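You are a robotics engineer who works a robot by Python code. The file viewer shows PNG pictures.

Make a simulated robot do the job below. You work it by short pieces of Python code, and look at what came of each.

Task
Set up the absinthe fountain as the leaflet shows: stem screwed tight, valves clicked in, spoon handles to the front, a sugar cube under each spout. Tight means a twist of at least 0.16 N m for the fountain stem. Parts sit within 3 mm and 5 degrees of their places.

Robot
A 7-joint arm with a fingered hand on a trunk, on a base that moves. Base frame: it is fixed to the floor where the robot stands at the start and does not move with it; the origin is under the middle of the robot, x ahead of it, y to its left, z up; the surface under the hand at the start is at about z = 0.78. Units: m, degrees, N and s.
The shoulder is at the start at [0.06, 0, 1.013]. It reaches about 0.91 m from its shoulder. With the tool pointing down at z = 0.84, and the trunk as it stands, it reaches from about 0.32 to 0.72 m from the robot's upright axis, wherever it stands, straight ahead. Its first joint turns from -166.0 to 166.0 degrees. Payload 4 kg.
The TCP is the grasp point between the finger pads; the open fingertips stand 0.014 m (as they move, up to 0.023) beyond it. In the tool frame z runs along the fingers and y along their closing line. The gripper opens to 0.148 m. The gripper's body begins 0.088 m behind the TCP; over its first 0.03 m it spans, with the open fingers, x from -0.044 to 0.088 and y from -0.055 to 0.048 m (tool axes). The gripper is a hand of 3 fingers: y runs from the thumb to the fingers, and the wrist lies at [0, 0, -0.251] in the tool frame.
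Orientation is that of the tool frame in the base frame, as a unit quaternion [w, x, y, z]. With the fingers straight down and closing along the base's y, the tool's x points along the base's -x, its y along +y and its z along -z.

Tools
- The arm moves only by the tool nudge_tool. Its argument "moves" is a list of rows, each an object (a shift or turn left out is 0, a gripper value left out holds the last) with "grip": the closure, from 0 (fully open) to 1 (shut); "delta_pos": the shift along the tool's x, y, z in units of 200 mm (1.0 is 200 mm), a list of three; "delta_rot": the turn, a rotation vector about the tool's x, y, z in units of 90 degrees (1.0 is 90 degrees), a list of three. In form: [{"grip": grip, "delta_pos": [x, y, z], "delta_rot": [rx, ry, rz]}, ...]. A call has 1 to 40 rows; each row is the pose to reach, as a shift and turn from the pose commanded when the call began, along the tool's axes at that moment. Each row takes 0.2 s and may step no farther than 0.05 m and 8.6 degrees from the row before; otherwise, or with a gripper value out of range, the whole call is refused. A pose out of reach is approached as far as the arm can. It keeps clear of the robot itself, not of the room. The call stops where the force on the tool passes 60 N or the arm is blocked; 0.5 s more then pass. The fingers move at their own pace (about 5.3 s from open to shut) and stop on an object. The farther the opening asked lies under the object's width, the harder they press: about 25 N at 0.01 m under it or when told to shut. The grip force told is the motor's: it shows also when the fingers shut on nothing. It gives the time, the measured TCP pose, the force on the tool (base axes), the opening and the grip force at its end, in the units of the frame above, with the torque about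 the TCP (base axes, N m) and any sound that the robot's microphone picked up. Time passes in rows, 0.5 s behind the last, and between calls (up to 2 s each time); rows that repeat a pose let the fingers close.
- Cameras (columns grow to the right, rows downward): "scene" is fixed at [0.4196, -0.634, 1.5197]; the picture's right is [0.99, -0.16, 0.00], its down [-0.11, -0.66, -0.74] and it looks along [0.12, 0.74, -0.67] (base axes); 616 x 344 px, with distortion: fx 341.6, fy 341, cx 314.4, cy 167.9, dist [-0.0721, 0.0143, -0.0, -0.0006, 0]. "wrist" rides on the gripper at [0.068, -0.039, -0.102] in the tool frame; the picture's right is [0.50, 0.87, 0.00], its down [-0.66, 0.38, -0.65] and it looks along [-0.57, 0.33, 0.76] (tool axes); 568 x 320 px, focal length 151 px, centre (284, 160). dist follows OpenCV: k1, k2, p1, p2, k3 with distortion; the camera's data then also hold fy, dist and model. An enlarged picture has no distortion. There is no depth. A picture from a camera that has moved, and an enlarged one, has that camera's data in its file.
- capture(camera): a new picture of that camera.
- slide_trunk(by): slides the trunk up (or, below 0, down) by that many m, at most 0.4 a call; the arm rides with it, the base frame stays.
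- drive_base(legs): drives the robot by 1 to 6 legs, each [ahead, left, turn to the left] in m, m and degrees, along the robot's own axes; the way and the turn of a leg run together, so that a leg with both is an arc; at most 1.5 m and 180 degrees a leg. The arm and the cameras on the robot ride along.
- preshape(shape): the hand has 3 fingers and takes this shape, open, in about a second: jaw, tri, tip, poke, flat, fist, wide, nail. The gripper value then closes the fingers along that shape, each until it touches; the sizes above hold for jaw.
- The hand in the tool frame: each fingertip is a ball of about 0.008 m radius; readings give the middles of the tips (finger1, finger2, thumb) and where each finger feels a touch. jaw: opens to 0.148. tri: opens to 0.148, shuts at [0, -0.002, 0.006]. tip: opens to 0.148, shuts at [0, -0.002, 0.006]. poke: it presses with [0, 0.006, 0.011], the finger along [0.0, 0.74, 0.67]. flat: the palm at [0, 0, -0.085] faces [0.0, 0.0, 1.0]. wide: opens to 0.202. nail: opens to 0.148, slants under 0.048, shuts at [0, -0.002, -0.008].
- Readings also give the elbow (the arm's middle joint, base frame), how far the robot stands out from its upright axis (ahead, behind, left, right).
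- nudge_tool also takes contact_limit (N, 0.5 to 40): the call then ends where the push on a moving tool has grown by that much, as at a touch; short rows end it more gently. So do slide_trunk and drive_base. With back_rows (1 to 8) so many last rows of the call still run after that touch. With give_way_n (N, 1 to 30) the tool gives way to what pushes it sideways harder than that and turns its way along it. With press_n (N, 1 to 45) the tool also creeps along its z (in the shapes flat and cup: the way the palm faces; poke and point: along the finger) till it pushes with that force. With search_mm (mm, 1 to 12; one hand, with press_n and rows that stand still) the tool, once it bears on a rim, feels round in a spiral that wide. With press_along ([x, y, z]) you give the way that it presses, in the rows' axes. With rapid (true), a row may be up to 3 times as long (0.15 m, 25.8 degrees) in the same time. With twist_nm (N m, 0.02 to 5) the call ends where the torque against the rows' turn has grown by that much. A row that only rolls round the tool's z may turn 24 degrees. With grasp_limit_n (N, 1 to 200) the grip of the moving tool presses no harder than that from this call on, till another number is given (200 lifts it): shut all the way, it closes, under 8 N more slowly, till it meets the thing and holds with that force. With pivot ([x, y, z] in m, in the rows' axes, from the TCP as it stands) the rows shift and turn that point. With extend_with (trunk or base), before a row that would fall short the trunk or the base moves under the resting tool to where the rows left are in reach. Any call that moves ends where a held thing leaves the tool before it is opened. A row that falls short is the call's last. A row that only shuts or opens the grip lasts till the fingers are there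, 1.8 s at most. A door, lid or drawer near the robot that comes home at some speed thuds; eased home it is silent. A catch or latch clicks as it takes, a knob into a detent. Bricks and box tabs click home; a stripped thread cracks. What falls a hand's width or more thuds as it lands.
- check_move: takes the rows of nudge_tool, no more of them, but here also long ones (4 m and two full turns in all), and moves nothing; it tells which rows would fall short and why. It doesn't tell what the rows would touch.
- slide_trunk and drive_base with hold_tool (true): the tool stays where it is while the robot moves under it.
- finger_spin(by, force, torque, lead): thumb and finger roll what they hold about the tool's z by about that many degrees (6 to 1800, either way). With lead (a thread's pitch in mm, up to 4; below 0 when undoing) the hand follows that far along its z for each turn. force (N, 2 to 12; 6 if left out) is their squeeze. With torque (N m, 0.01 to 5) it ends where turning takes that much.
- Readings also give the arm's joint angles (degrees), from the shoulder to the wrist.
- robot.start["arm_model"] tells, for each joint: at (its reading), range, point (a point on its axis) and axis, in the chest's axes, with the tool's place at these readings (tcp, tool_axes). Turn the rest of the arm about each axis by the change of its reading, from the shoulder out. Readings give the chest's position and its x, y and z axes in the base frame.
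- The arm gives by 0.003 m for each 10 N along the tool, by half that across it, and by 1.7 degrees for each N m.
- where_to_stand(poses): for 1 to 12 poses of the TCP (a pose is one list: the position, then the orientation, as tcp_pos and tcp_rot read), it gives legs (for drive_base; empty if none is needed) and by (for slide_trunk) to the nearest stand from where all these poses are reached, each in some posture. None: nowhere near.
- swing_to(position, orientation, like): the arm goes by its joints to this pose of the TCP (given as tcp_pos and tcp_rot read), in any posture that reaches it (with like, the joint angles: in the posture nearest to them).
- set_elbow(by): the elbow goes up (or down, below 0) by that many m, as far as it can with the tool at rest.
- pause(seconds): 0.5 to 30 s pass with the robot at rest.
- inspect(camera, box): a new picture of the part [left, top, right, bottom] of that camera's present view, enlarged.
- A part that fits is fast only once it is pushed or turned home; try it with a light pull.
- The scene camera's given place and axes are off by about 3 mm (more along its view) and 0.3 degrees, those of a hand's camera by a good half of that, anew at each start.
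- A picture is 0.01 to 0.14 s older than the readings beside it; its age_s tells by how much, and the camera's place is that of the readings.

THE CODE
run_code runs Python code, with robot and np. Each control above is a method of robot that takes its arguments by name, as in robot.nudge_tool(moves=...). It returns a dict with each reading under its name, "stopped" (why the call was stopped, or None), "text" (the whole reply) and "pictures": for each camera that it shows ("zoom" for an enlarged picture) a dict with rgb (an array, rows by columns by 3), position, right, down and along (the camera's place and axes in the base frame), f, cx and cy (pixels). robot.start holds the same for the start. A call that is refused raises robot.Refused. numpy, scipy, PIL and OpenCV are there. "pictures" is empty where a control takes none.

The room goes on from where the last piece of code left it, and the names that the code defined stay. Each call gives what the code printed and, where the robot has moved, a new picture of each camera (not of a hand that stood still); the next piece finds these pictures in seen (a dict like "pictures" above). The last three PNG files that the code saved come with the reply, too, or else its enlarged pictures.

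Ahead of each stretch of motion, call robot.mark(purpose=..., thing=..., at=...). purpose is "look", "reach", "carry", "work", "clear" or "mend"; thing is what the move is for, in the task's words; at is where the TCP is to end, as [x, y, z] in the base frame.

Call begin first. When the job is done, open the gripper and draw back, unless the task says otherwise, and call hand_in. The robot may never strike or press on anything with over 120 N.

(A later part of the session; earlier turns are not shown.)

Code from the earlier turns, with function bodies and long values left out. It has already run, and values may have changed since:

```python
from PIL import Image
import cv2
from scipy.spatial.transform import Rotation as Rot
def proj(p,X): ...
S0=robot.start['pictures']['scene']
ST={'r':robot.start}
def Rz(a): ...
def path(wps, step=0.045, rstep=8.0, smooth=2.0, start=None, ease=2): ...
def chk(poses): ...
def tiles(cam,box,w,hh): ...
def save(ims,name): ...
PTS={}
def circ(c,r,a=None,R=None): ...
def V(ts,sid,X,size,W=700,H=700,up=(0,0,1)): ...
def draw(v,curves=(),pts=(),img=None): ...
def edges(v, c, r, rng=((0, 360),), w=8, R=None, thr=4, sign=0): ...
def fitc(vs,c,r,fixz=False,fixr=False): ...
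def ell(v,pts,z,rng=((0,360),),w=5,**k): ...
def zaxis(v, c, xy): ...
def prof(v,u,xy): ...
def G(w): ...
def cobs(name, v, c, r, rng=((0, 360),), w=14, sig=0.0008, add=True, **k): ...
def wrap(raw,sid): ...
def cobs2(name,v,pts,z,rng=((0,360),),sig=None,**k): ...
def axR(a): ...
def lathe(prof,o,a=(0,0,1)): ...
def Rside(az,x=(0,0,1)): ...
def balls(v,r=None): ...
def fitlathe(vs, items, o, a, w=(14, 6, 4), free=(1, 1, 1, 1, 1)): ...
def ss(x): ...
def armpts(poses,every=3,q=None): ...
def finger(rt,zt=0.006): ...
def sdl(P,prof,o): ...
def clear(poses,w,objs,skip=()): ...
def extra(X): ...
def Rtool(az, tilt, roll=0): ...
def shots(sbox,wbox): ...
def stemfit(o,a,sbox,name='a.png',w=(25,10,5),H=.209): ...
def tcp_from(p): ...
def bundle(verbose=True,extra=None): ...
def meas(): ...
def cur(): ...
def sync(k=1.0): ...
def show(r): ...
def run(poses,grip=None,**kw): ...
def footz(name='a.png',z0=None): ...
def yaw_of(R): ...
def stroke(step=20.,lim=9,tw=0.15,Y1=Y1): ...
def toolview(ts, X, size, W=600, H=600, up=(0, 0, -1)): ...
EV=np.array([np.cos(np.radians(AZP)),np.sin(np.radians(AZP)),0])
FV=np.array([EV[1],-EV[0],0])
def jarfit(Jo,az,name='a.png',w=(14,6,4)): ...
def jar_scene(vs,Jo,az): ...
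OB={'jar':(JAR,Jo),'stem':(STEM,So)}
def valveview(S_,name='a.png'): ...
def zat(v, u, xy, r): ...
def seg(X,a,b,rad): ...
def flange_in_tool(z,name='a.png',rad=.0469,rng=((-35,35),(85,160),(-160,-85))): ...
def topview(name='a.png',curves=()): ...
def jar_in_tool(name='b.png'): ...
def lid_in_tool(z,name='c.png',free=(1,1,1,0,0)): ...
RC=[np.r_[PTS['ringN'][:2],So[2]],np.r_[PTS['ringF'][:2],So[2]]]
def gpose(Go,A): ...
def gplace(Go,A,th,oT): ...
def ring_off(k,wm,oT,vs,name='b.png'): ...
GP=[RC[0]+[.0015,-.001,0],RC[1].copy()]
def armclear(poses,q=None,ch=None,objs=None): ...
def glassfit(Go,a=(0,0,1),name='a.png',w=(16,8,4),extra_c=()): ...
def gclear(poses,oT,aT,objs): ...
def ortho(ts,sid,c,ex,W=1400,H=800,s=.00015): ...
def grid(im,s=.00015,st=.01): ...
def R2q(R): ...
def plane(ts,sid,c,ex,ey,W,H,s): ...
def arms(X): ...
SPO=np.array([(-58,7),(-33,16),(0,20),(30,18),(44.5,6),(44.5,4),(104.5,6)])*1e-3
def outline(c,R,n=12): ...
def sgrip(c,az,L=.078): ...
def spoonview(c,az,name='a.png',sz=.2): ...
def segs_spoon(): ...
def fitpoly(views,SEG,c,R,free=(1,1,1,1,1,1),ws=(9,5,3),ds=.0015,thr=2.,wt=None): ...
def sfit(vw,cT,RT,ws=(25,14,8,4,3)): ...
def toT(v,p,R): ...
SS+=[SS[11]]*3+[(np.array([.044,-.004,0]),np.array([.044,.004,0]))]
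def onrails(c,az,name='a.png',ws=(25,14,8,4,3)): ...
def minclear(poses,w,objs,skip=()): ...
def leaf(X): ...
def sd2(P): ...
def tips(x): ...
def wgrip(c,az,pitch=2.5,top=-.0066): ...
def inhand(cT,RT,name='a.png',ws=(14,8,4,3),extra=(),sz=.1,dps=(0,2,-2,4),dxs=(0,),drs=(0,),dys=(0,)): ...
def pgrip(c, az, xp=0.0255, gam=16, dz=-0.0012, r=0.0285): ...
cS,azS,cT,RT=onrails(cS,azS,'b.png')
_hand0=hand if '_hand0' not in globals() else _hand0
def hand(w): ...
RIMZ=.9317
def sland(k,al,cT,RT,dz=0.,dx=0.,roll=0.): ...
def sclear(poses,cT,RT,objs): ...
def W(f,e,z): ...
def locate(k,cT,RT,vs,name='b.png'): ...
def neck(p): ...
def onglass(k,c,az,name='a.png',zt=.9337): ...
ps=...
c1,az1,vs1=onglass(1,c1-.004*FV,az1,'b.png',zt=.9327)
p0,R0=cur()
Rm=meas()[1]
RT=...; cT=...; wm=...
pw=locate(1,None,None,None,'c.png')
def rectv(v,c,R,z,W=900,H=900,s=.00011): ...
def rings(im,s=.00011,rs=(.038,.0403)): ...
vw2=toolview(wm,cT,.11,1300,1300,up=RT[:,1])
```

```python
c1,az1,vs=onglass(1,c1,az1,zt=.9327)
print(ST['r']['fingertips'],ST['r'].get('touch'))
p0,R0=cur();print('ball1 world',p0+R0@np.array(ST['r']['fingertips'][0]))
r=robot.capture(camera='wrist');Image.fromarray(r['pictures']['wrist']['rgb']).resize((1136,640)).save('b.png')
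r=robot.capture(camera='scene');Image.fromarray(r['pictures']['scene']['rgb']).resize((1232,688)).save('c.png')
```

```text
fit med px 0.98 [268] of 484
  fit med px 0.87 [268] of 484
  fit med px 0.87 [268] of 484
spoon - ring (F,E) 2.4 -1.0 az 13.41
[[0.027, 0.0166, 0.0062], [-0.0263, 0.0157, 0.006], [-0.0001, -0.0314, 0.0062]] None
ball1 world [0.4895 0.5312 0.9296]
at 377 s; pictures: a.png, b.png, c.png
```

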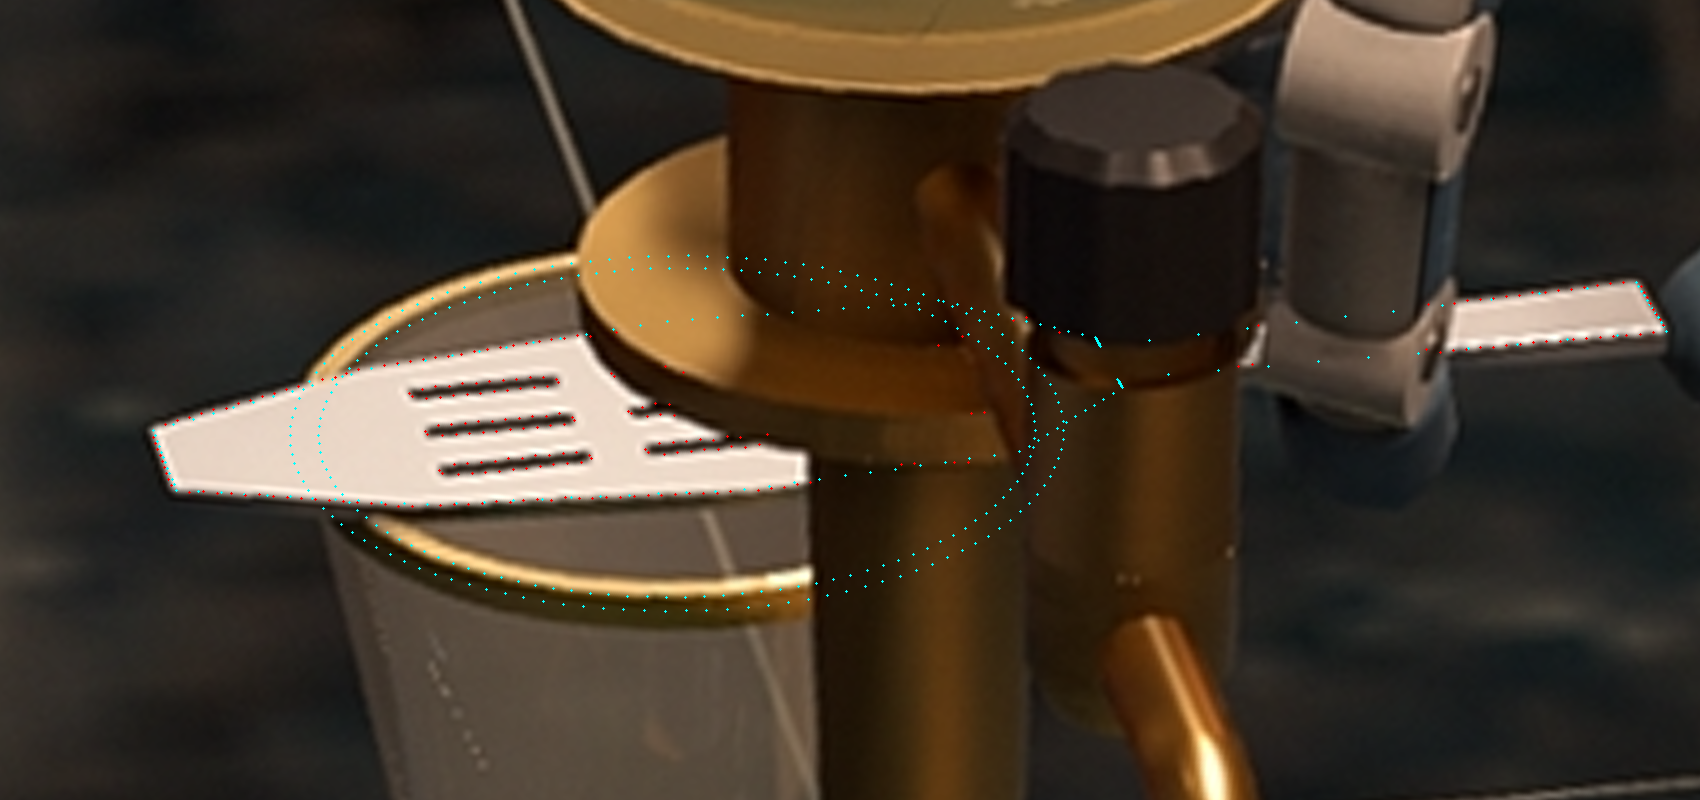

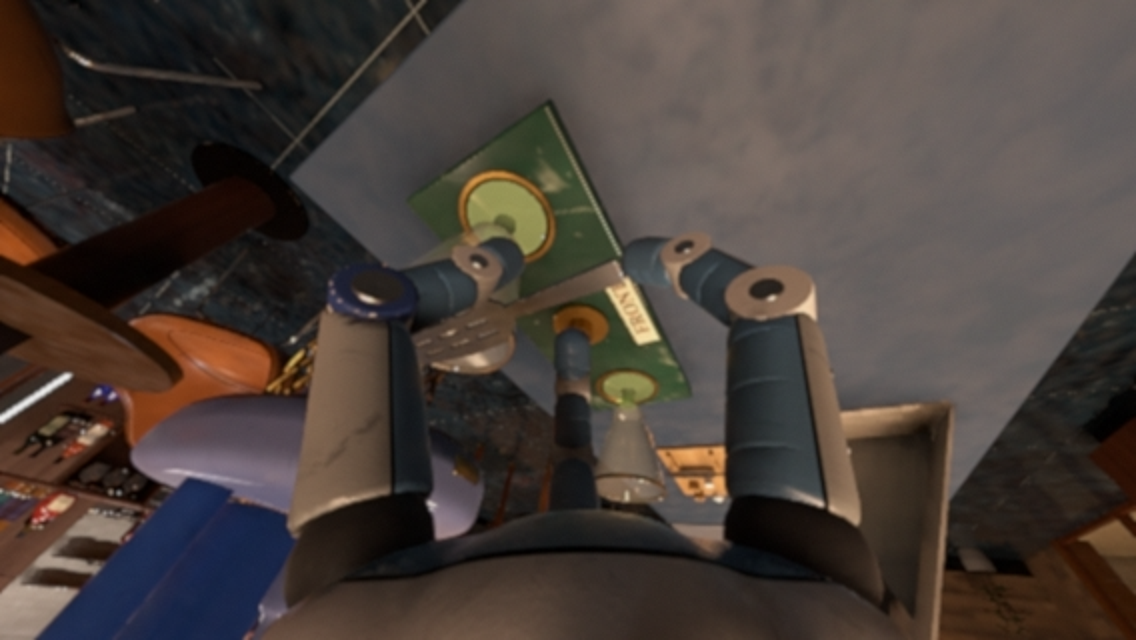

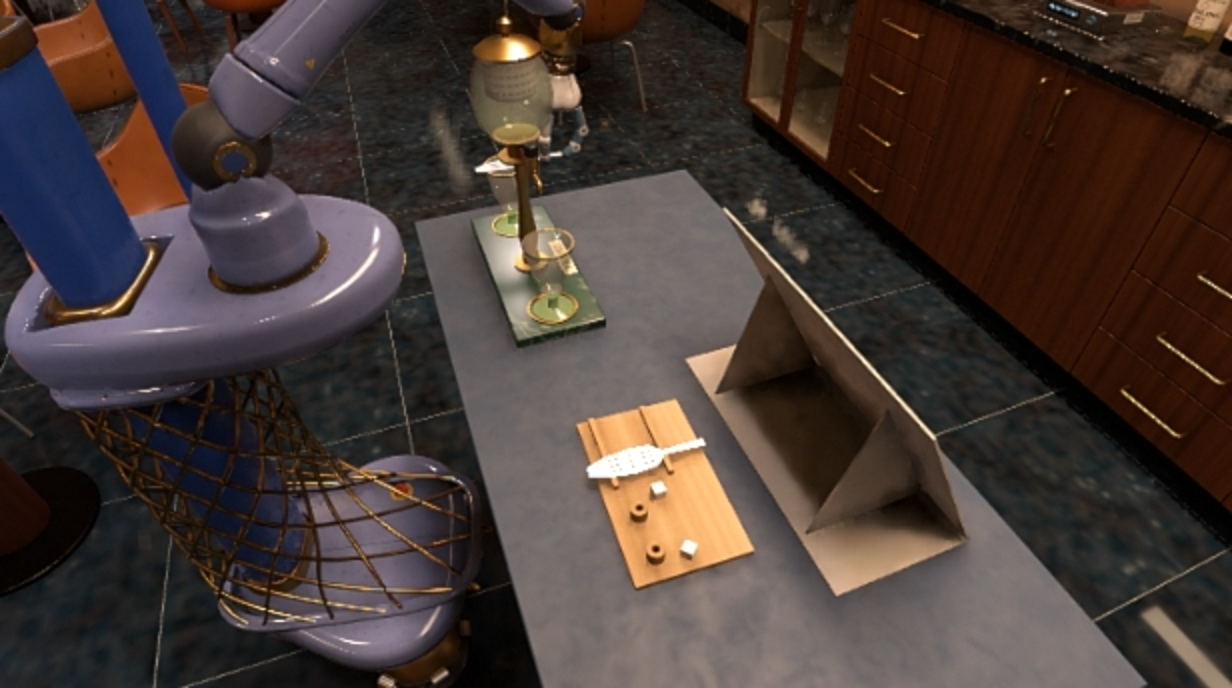

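```python
p0,R0=cur();p1=p0-.0021*FV
robot.mark(purpose='work',thing='spoon',at=p1.tolist())
run([[p0-.0007*i*FV,R0] for i in (1,2,3)],contact_limit=1.5)
c1,az1,vs=onglass(1,c1-.002*FV,az1,zt=.9327)
```

```text
stopped: None; time_s: 377.5; tcp_pos: [0.4567, 0.5259, 0.9409]; tcp_rot: [-0.009, 0.93, 0.36, -0.082]; force: [0.3, 0.9, 0.6]; torque: [0.01, 0.02, -0.01]; grip_width: 0.0448; grip_force: 0.1; fingertips: [[0.027, 0.0166, 0.0062], [-0.0263, 0.0157, 0.006], [-0.0001, -0.0314, 0.0062]]; joint angles: [-29.6, 49.0, 11.8, 76.8, -5.7, 63.7, 89.0]; joints allow a turn about the tool's z of: [120.0, -290.0]
   meas-cmd mm [-1.   0.7  0. ]
  fit med px 0.77 [269] of 484
  fit med px 0.78 [269] of 484
  fit med px 0.77 [269] of 484
spoon - ring (F,E) -0.6 -1.1 az 13.37
at 378 s; pictures: scene, wrist, a.png
```

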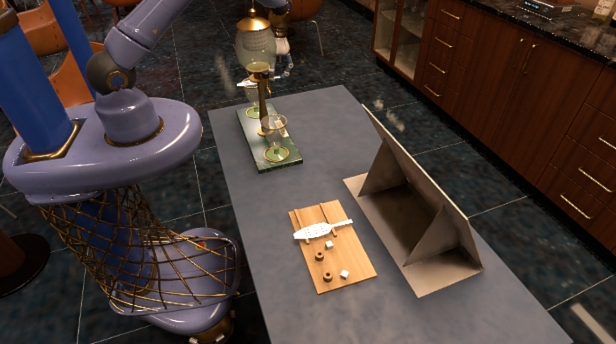

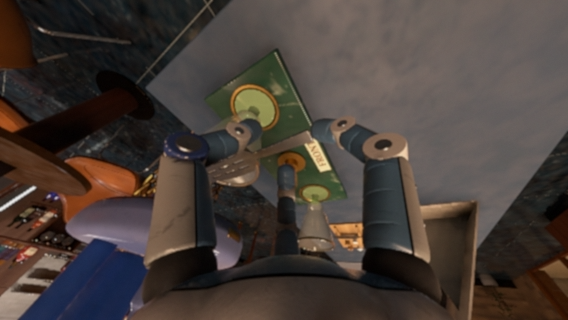

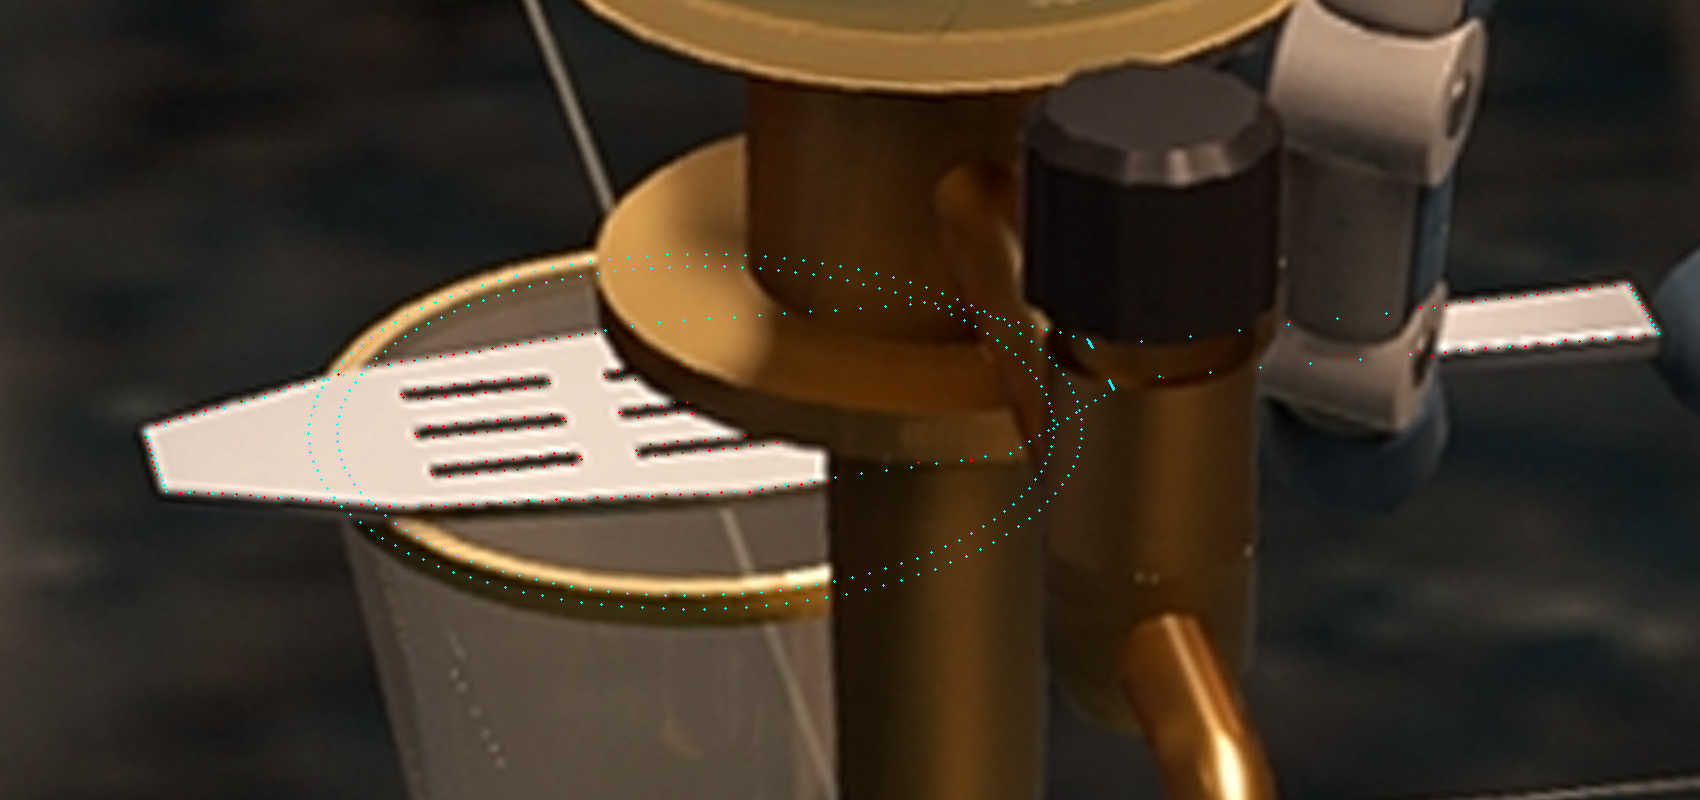

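```python
p0,R0=cur();Rm=meas()[1]
cT=Rm.T@(c1-p0);RT=Rm.T@Rz(az1)
cT,RT,vs,vw,sm,wm=inhand(cT,RT,dps=(0,),name='a.png')
pw=locate(1,None,None,None,name='b.png')
cw=pw+Rm@cT;d=cw-RC[1];print('wrist: spoon - ring F,E,z',d@FV*1e3,d@EV*1e3,cw[2])
v=toolview(wm,cT,.11,1100,1100,up=RT[:,1])
im=rectv(v,cT,RT,-.003)
for r_ in(.038,.041): cv2.circle(im,(450,450),int(r_/.00011),(0,255,255),1)
Image.fromarray(im).save('c.png')
```

```text
fit med px 0.55 [361] of 484
slot in tool [-0.0695 -0.04    0.022 ] | world [0.3767 0.5075 0.9323] az 11.95 pitch(handle up) -0.58 roll 0.01
   fingertips in spoon frame [[112.9, -0.0, -2.3], [67.1, -26.1, 5.3], [65.8, 27.7, 4.8]]
fit [-0.048  -0.0316  0.1468] [-0.1458 -0.0757 -0.9864] med px 0.26 [65]
tcp by ring - cur [-0.2 -1.7 -0.7]  by picture pose [-0.8 -0.6  0.2]  meas [-0.8  0.5  0. ]
wrist: spoon - ring F,E,z -2.0461721509182973 -2.503274121435864 0.9315961805390192
at 378 s; pictures: a.png, b.png, c.png
```

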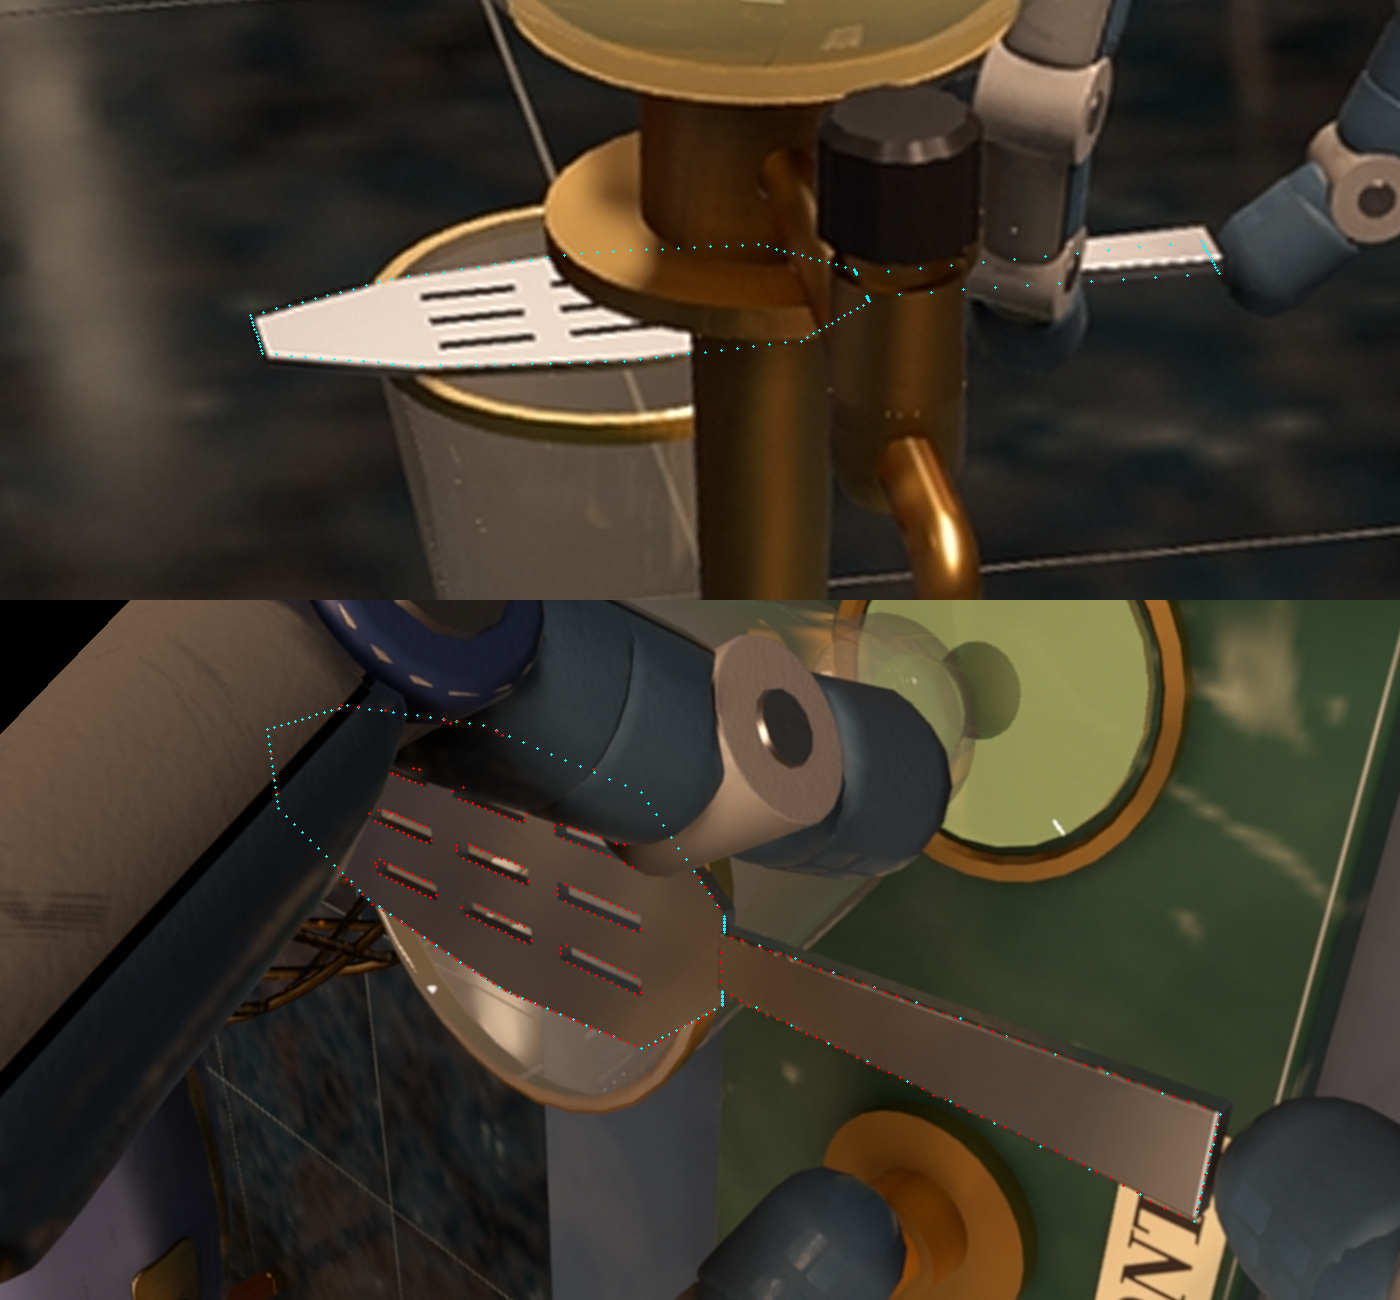

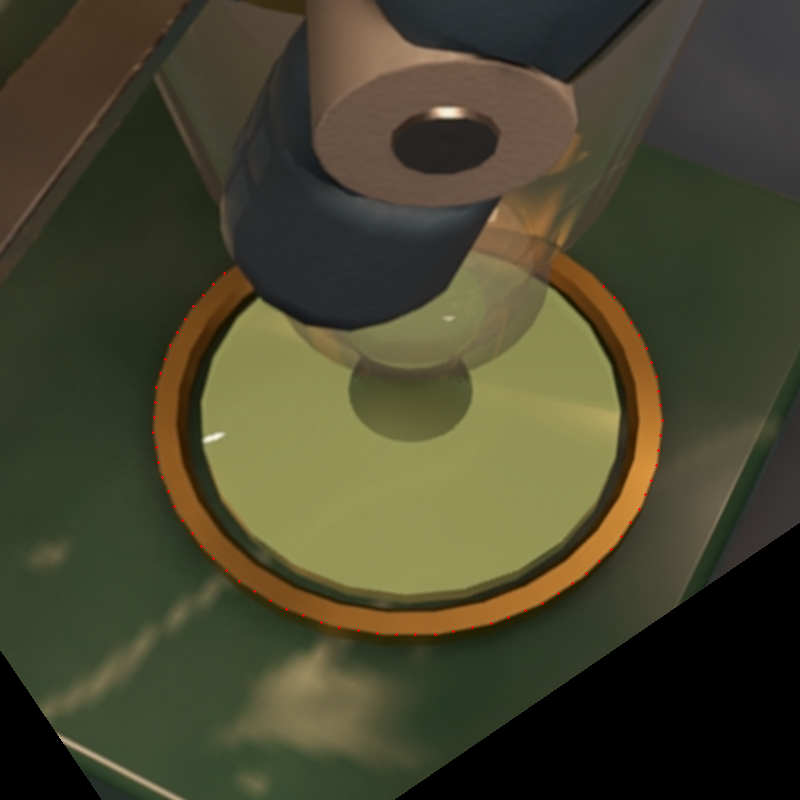

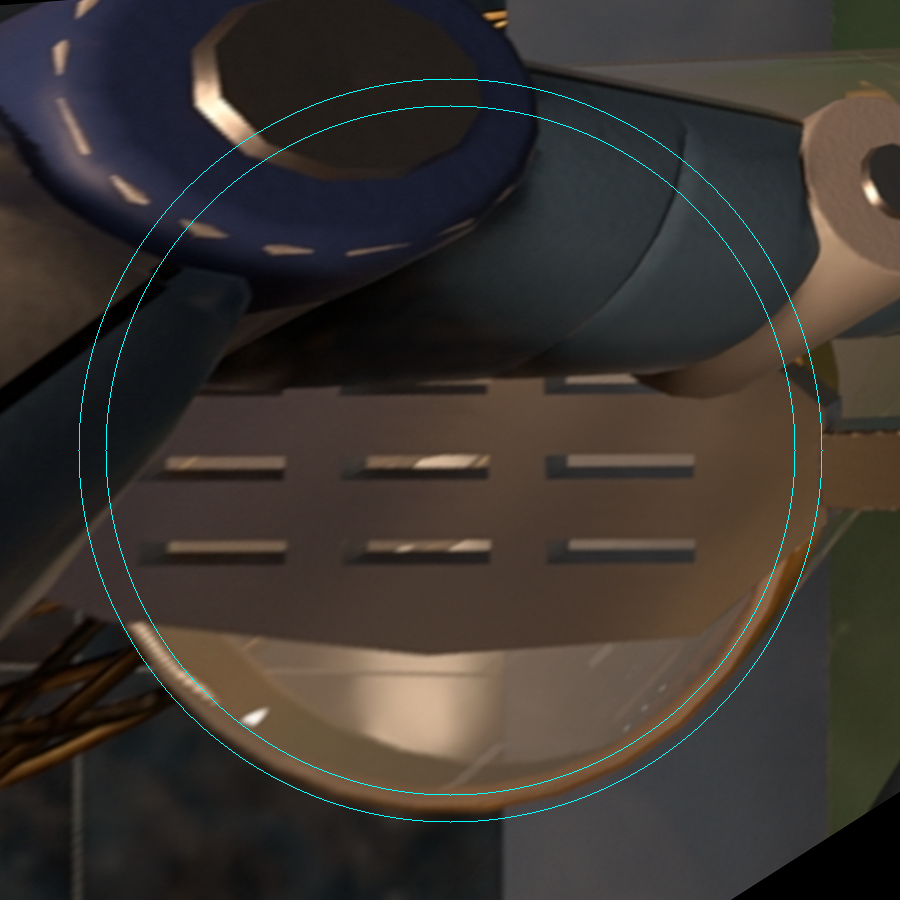

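```python
def polar(v,c,R,z,r0=.031,r1=.049,s=.00006):
    a=np.radians(np.arange(0,360,.25));r=np.arange(r0,r1,s);A,RR=np.meshgrid(a,r)
    X=c+np.stack([RR*np.cos(A),RR*np.sin(A),0*A+z],-1).reshape(-1,3)@R.T
    U=proj(v,X).reshape(*A.shape,2).astype(np.float32);im=cv2.remap(v['rgb'],U[...,0],U[...,1],cv2.INTER_CUBIC)
    for rr in np.arange(.034,.0461,.002):
        im[int((rr-r0)/s),::(4 if abs(rr-.04)<1e-5 else 16)]=(0,255,255)
    for aa in range(0,360,30): cv2.putText(im,str(aa),(aa*4,12),0,.4,(255,255,0))
    return im
c1,az1,vs=onglass(1,c1,az1,zt=.9327,name='b.png')
Image.fromarray(np.vstack([polar(v,cT,RT,-.0045),polar(vs,c1,Rz(az1),-.0045)])).save('a.png')
print(RT.T@(v['position']-cT), Rz(az1).T@(vs['position']-c1))
```

```text
fit med px 0.76 [277] of 484
  fit med px 0.79 [277] of 484
  fit med px 0.72 [277] of 484
spoon - ring (F,E) -0.6 -1.1 az 13.37
[0.1345 0.0696 0.1038] [-0.2259 -1.1192  0.5873]
at 378 s; pictures: b.png, a.png
```

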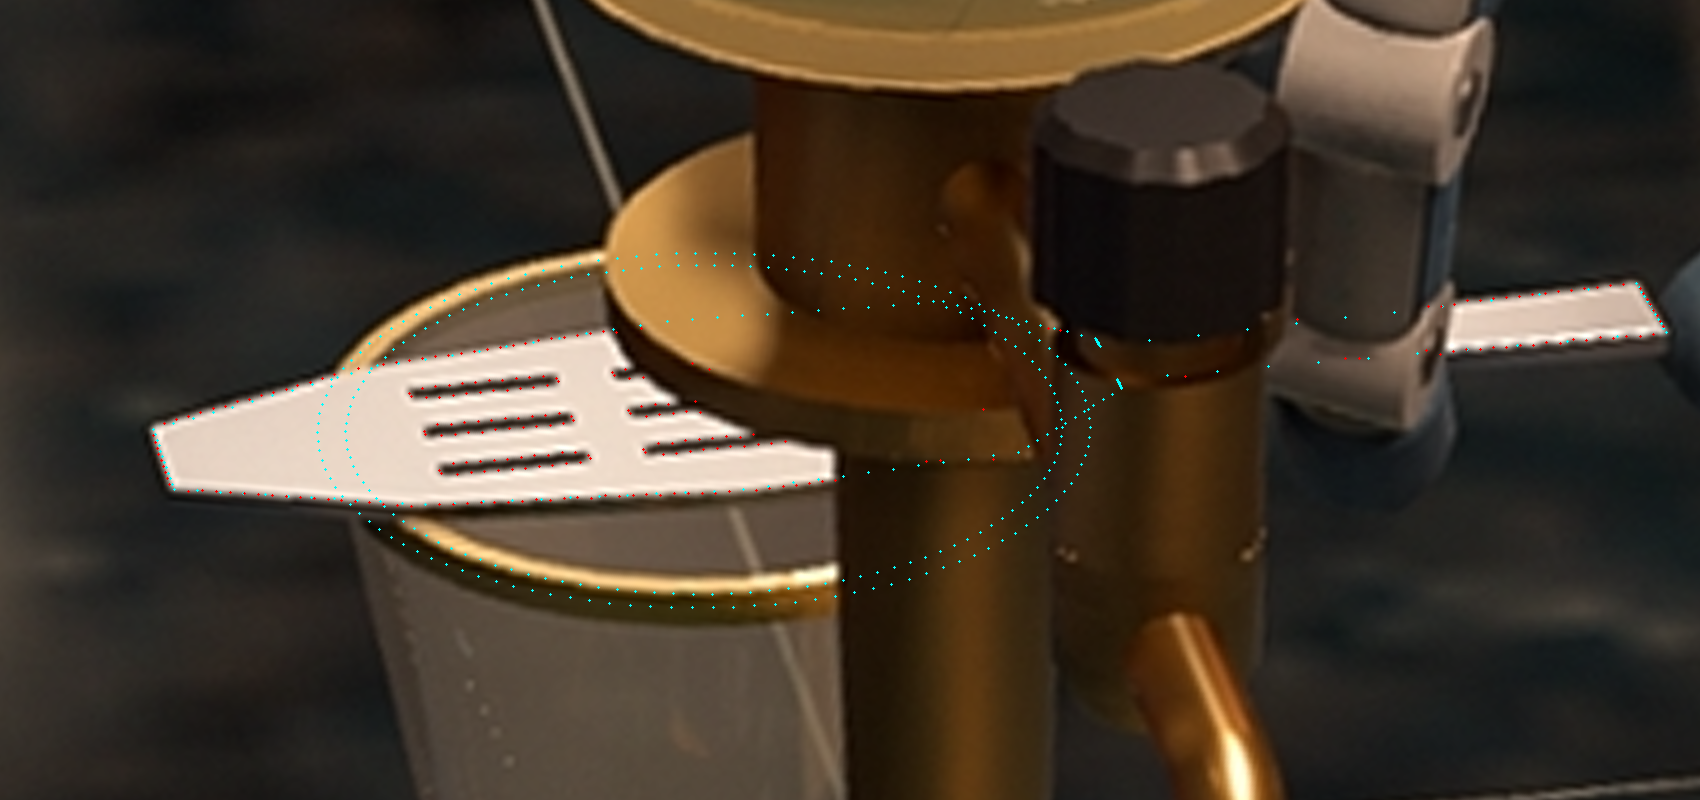

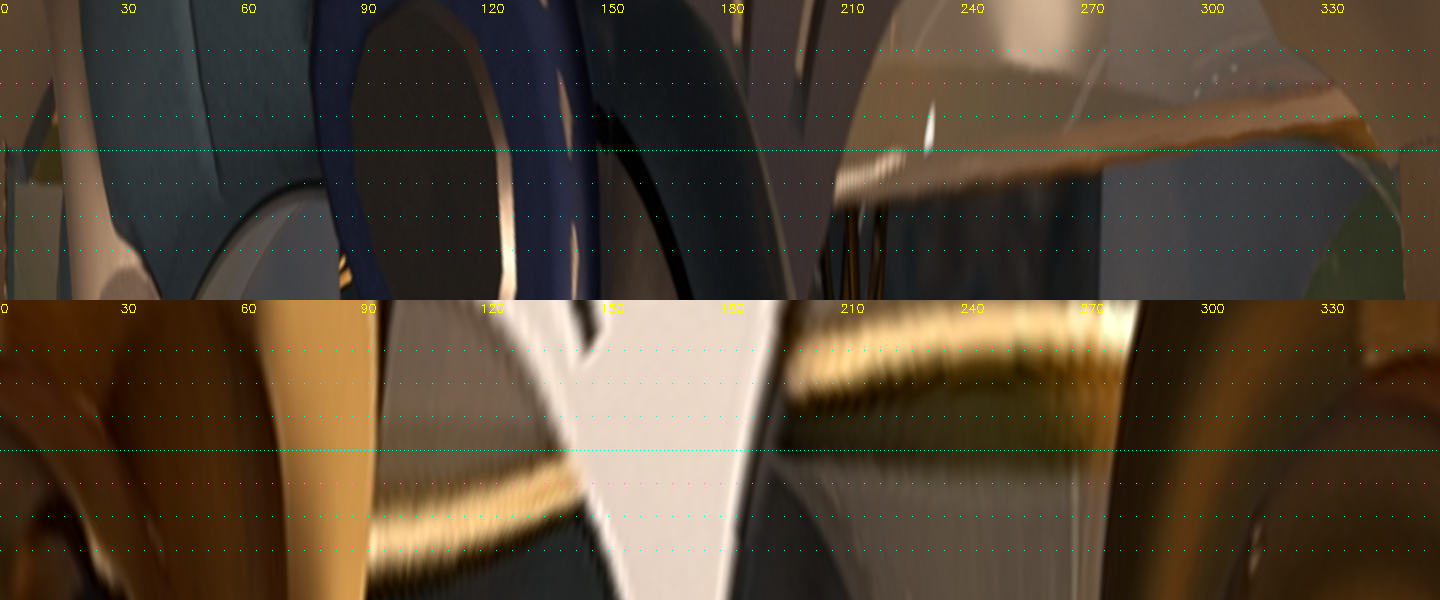

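```python
c_far,az_far=c1.copy(),az1
cA=np.array(PTS['spA'],float) if not isinstance(PTS['spA'],dict) else None;print(cA)
u=proj(S0,cA+.03*Rz(8.4)[:,0])[0].astype(int);sm=tiles('scene',[u[0]-50,u[1]-32,u[0]+50,u[1]+24],100,56)
vs=V(sm,'S',cA+.03*Rz(8.4)[:,0]+[0,0,.005],.085,1400,600)
print('cS',cS)
cA,R,E=fitpoly([vs],SS,np.r_[cA[:2],cS[2]],Rz(8.4),free=(1,1,0,0,0,1),ws=(25,14,8,4,3));azA=np.degrees(np.arctan2(R[1,0],R[0,0]));print(cA,azA)
save([draw(vs,[outline(cA,R)],E[0])],'a.png')
g,RW=pgrip(cA,azA,xp=.025,dz=-.0015)
cT0=RW.T@(cA-g);RT0=RW.T@Rz(azA);print(g,cT0)
for al in(10,14,18,20,22,24,27):
    pl,Rl=sland(0,al,cT0,RT0);print(al,pl);clear([[pl,Rl]],.046,{k:OB[k] for k in OB})
print(RIMZ)
```

```text
[ 0.509  -0.0863  0.801 ]
cS [ 0.4915 -0.0117  0.801 ]
  fit med px 0.7 [471] of 484
[ 0.5074 -0.0868  0.801 ] 9.137146495000742
[ 0.5438 -0.0809  0.8099] [-0.0328 -0.0189 -0.0016]
10 [0.4705 0.2521 0.9439]
  clearance jar (0.0216, 0, 'cam')
  clearance stem (0.0552, 0, 'prox2')
  clearance valveN (-0.0163, 0, 'palm')
  clearance g1 (-0.0034, 0, 'tip1')
  clearance arms (-0.0148, 0, 'palm')
  clearance lid (0.0353, 0, 'wrist')
14 [0.4713 0.2522 0.944 ]
  clearance jar (0.0289, 0, 'cam')
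  clearance stem (0.0545, 0, 'dist2')
  clearance valveN (-0.0099, 0, 'palm')
  clearance g1 (-0.0023, 0, 'tip1')
  clearance arms (-0.0085, 0, 'palm')
  clearance lid (0.0384, 0, 'wrist')
18 [0.4722 0.2524 0.944 ]
  clearance jar (0.0359, 0, 'palm')
  clearance stem (0.0538, 0, 'dist2')
  clearance valveN (-0.0024, 0, 'palm')
  clearance g1 (-0.0012, 0, 'tip1')
  clearance arms (-0.0036, 0, 'palm')
  clearance lid (0.0436, 0, 'wrist')
20 [0.4726 0.2525 0.9439]
  clearance jar (0.0374, 0, 'palm')
  clearance stem (0.0536, 0, 'dist2')
  clearance valveN (0.0004, 0, 'palm')
  clearance g1 (-0.0007, 0, 'tip1')
  clearance arms (-0.0021, 0, 'edge')
  clearance lid (0.0469, 0, 'wrist')
22 [0.473  0.2526 0.9439]
  clearance jar (0.0392, 0, 'palm')
  clearance stem (0.0534, 0, 'dist2')
  clearance valveN (0.0037, 0, 'palm')
  clearance g1 (-0.0002, 0, 'tip1')
  clearance arms (0.0006, 0, 'edge')
  clearance lid (0.0507, 0, 'wrist')
24 [0.4734 0.2527 0.9438]
  clearance jar (0.0411, 0, 'palm')
  clearance stem (0.0533, 0, 'dist2')
  clearance valveN (0.0074, 0, 'palm')
  clearance g1 (0.0003, 0, 'tip1')
  clearance arms (0.0041, 0, 'edge')
  clearance lid (0.0548, 0, 'wrist')
27 [0.474  0.2528 0.9437]
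  clearance jar (0.0444, 0, 'palm')
  clearance stem (0.0533, 0, 'dist2')
  clearance valveN (0.0132, 0, 'palm')
  clearance g1 (0.0011, 0, 'tip1')
  clearance arms (0.0096, 0, 'edge')
0.9317
at 378 s; pictures: a.png
```

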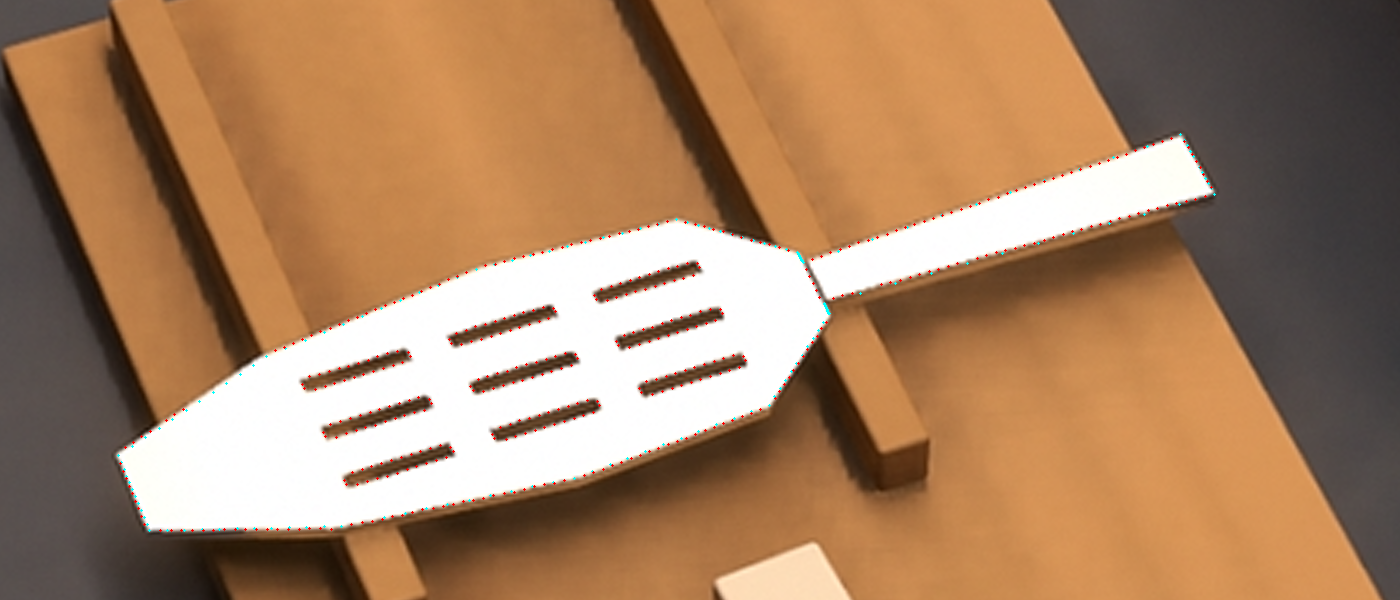

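```python
p0,R0=cur()
def Rmix(Ra,Rb,t): return Ra@Rot.from_rotvec(t*Rot.from_matrix(Ra.T@Rb).as_rotvec()).as_matrix()
hov=g+[0,0,.022]
wps=[(p0+.012*FV+[0,0,.006],R0),(W(.135,.135,.985),R0),(W(.2,.085,1.04),R0),(W(.2,-.11,1.045),R0),(W(.115,-.27,1.0),Rmix(R0,RW,.4)),(g+[0,0.01,.08],RW),(hov,RW)]
P=path(wps,step=.04,rstep=6,ease=3)
chk(P);clear(P,.054,OB);armclear(P)
print(np.array([q[0] for q in P[:5]])-p0)
```

```text
25 every row is in reach
fingertips at the last pose, as now bent (base frame): [[0.575, -0.076, 0.833], [0.535, -0.109, 0.82], [0.526, -0.056, 0.82]]
  clearance valveF (0.0528, 0, 'palm')
  clearance arms (0.0522, 0, 'edge')
  clearance g2 (0.0305, 0, 'tip2')
  clearance leaf (0.0347, 15, 'dist0')
  arm clearance (-0.011, 5, 'lid') end q [45. 56. 15. 89. -2. 25. 16.] 0.0
[[ 0.0078  0.0016  0.0052]
 [ 0.0227  0.0045  0.0166]
 [ 0.0438  0.0078  0.0356]
 [ 0.0722  0.0009  0.0586]
 [ 0.1008 -0.013   0.08  ]]
at 378 s; pictures: scene, wrist
```

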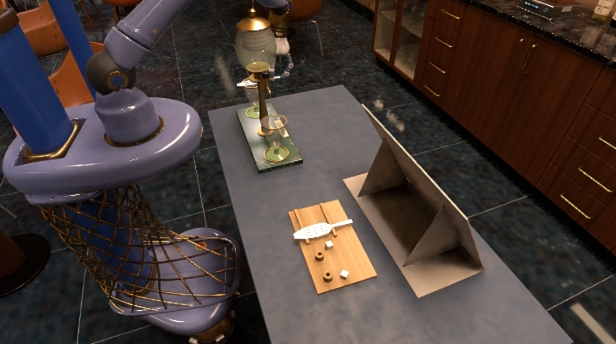

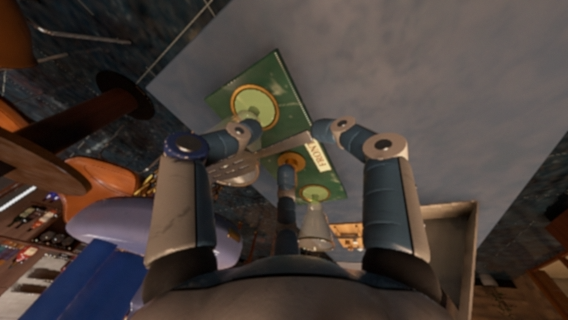

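```python
print(ST['r']['elbow'],ST['r']['chest position'])
for f,z,t in[(.2,1.04,.6),(.2,1.04,1),(.17,1.04,.5),(.17,1.06,.5),(.16,1.05,.3),(.15,1.06,0.3),(.18,1.07,.7)]:
    Rq=Rmix(R0,RW,t)
    wps=[(p0+.012*FV+[0,0,.006],R0),(W(.125,.135,.99),R0),(W(f,.08,z),Rq),(W(f,-.11,z),Rq),(W(.115,-.27,1.0),Rmix(R0,RW,max(t,.7))),(g+[0,0.01,.08],RW),(hov,RW)]
    P=path(wps,step=.04,rstep=6,ease=3);print(f,z,t);clear(P[4:],.054,OB);armclear(P)
```

```text
[0.2848, 0.3428, 1.3437] [-0.0113, 0.1979, 1.1484]
0.2 1.04 0.6
  clearance leaf (0.0363, 11, 'dist0')
  arm clearance (0.035, 0, 'lid') end q [45. 56. 15. 89. -1. 25. 15.] 0.0
0.2 1.04 1
  clearance jar (0.0598, 5, 'palm')
  clearance leaf (0.0424, 12, 'dist0')
  arm clearance (0.035, 0, 'lid') end q [45. 56. 15. 89. -3. 25. 16.] 0.0
0.17 1.04 0.5
  clearance jar (0.0555, 3, 'palm')
  clearance leaf (0.0374, 10, 'dist0')
  arm clearance (0.035, 0, 'lid') end q [44. 56. 14. 89. -1. 25. 14.] 0.0
0.17 1.06 0.5
  clearance jar (0.0576, 3, 'palm')
  clearance leaf (0.0393, 10, 'dist0')
  arm clearance (0.035, 0, 'lid') end q [44. 56. 14. 89. -0. 25. 14.] 0.0
0.16 1.05 0.3
  clearance jar (0.0556, 3, 'palm')
  clearance leaf (0.0376, 10, 'dist0')
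  arm clearance (0.035, 0, 'lid') end q [44. 56. 14. 89. -1. 25. 14.] 0.0
0.15 1.06 0.3
  clearance jar (0.0468, 1, 'dist1')
  clearance lid (0.0555, 3, 'palm')
  clearance leaf (0.0383, 10, 'dist0')
  arm clearance (0.035, 0, 'lid') end q [44. 56. 14. 89. -0. 25. 14.] 0.0
0.18 1.07 0.7
  clearance leaf (0.0376, 11, 'dist0')
  arm clearance (0.035, 0, 'lid') end q [44. 56. 14. 89. -0. 25. 14.] 0.0
at 378 s; pictures: none, as the robot has not moved
```

```python
Rq=Rmix(R0,RW,.7)
wps=[(p0+.012*FV+[0,0,.006],R0),(W(.125,.135,.995),Rmix(R0,RW,.2)),(W(.18,.08,1.07),Rq),(W(.18,-.11,1.07),Rq),(W(.11,-.27,1.0),Rq),(g+[0,0.01,.08],RW),(hov,RW)]
P=path(wps,step=.04,rstep=6,ease=3);clear(P,.054,OB);armclear(P)
robot.mark(purpose='reach',thing='spoon',at=hov.tolist())
P[3][2]=G(.054)
run(P)
cS,azS,cT,RT=onrails(cA,azA)
```

```text
clearance jar (0.0598, 7, 'palm')
  clearance valveF (0.0515, 0, 'palm')
  clearance arms (0.051, 0, 'edge')
  clearance g2 (0.0301, 0, 'tip2')
  clearance leaf (0.0411, 15, 'dist0')
  arm clearance (0.035, 0, 'lid') end q [44. 56. 14. 89.  0. 25. 14.] 0.0
stopped: None; time_s: 383.0; tcp_pos: [0.5426, -0.0797, 0.829]; tcp_rot: [0.023, 0.933, 0.331, 0.136]; force: [0.2, -0.1, 1.0]; torque: [0.03, -0.02, -0.03]; grip_width: 0.0529; grip_force: 0.0; fingertips: [[0.0306, 0.0166, 0.0061], [-0.0314, 0.0183, 0.0066], [-0.0007, -0.035, 0.0058]]; joint angles: [44.0, 56.0, 13.8, 89.3, 0.3, 24.6, 13.6]; joints allow a turn about the tool's z of: [200.0, -230.0]
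   meas-cmd mm [-1.2  1.2 -2.9]
  fit med px 0.56 [390] of 484
  fit med px 0.3 [376] of 484
spoon [ 0.5074 -0.0867  0.801 ] 9.19 in tool [-0.0354 -0.0208  0.0179] tcp implied - cur [-1.8 -1.1 -1.7]
at 383 s; pictures: scene, wrist, a.png
```

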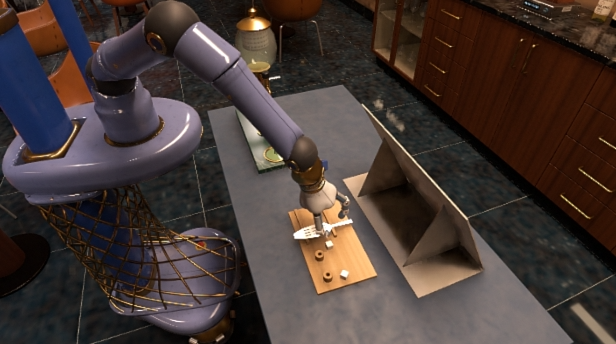

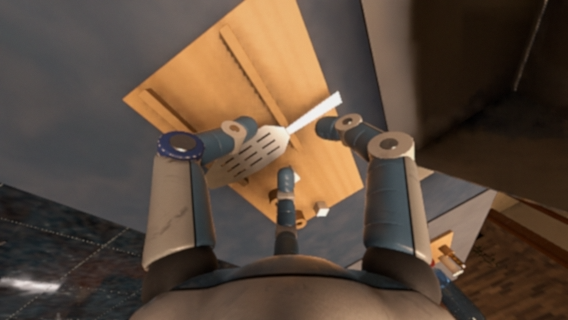

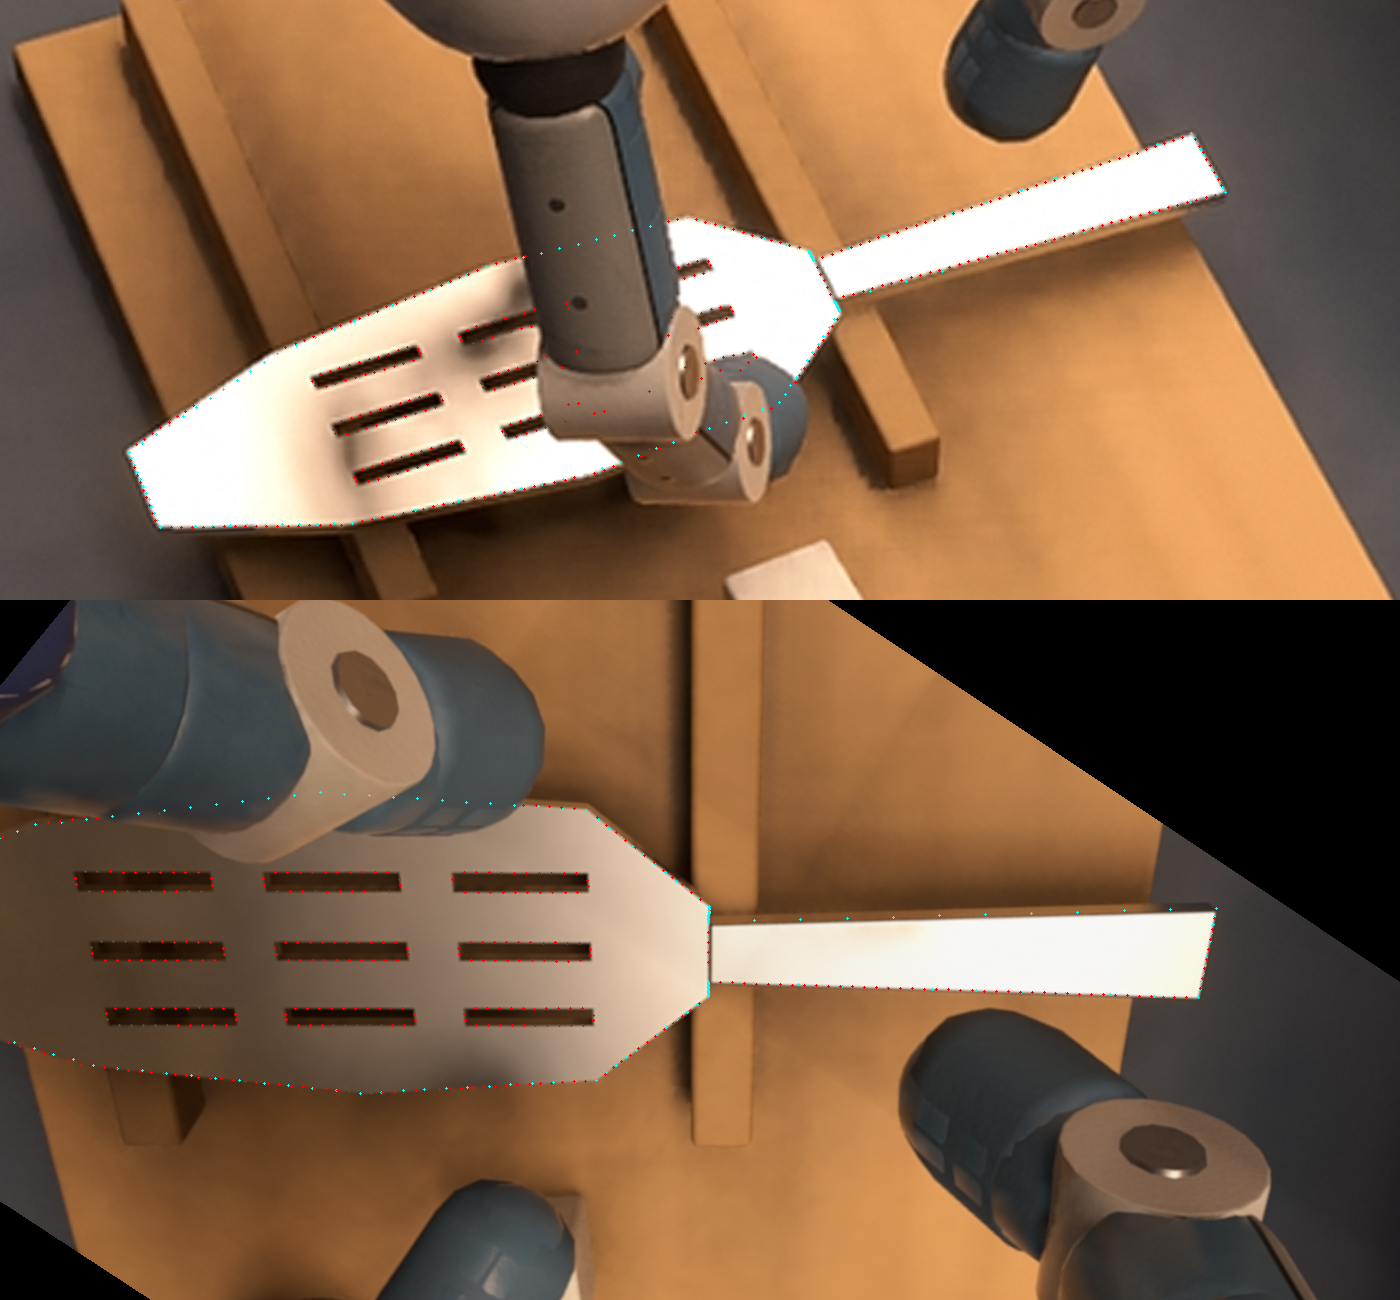

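```python
def box(c,R,h):
    def f(X):
        q=np.abs((X-c)@R)-h;return np.linalg.norm(np.maximum(q,0),axis=1)+np.minimum(q.max(1),0)
    return (f,None)
print({k:PTS[k] for k in PTS if k[0]=='c' and k[1] in '12'})
CB={'cube2':box(np.array([.5362,-.1355,.7962]),Rz(12),np.full(3,.008))}
print(Rz(azS).T@(np.array([.5362,-.1355,.7962])-cS))
for xp in(.025,.027):
  for w in(.054,.05,.048):
    g,RW=pgrip(cS,azS,xp=xp,dz=-.0015);print(xp,w,minclear([[g,RW]],w,CB))
S,nm=_hand0(.054);print([(n,((Rz(azS).T@(g+RW@s[:3]-cS))*1e3).round(1).tolist(),s[3]) for s,n in zip(S,nm) if n in('tip1','dist1')])
print(SPO)
```

```text
{'c1a': array([ 0.5533, -0.2138,  0.8035]), 'c1b': array([ 0.5657, -0.2231,  0.8036]), 'c1c': array([ 0.5564, -0.2351,  0.8035]), 'c1d': array([ 0.5437, -0.2264,  0.8041]), 'c2a': array([ 0.5424, -0.1258,  0.8029]), 'c2b': array([ 0.5455, -0.1413,  0.8029]), 'c2c': array([ 0.5299, -0.1455,  0.8041]), 'c2d': array([ 0.5269, -0.1292,  0.8031])}
[ 0.0206 -0.0527 -0.0048]
0.025 0.054 0.0002175921390000727
0.025 0.05 0.001185868821926712
0.025 0.048 0.0016636850625818059
0.027 0.054 0.00012820593137749525
0.027 0.05 0.0011240479951380757
0.027 0.048 0.0015980372974602683
[('dist1', [-1.7, -56.2, 32.6], np.float64(0.011)), ('dist1', [1.4, -53.0, 28.3], np.float64(0.010624999999999999)), ('dist1', [4.6, -49.8, 24.1], np.float64(0.010249999999999999)), ('dist1', [7.8, -46.5, 19.8], np.float64(0.009874999999999998)), ('dist1', [11.0, -43.3, 15.5], np.float64(0.0095)), ('dist1', [14.1, -40.0, 11.2], np.float64(0.009125)), ('dist1', [17.3, -36.8, 6.9], np.float64(0.008749999999999999)), ('tip1', [20.5, -33.6, 2.6], np.float64(0.008374999999999999)), ('tip1', [23.7, -30.3, -1.7], np.float64(0.008))]
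[[-0.058  0.007]
 [-0.033  0.016]
 [ 0.     0.02 ]
 [ 0.03   0.018]
 [ 0.044  0.006]
 [ 0.044  0.004]
 [ 0.104  0.006]]
at 383 s; pictures: none, as the robot has not moved
```

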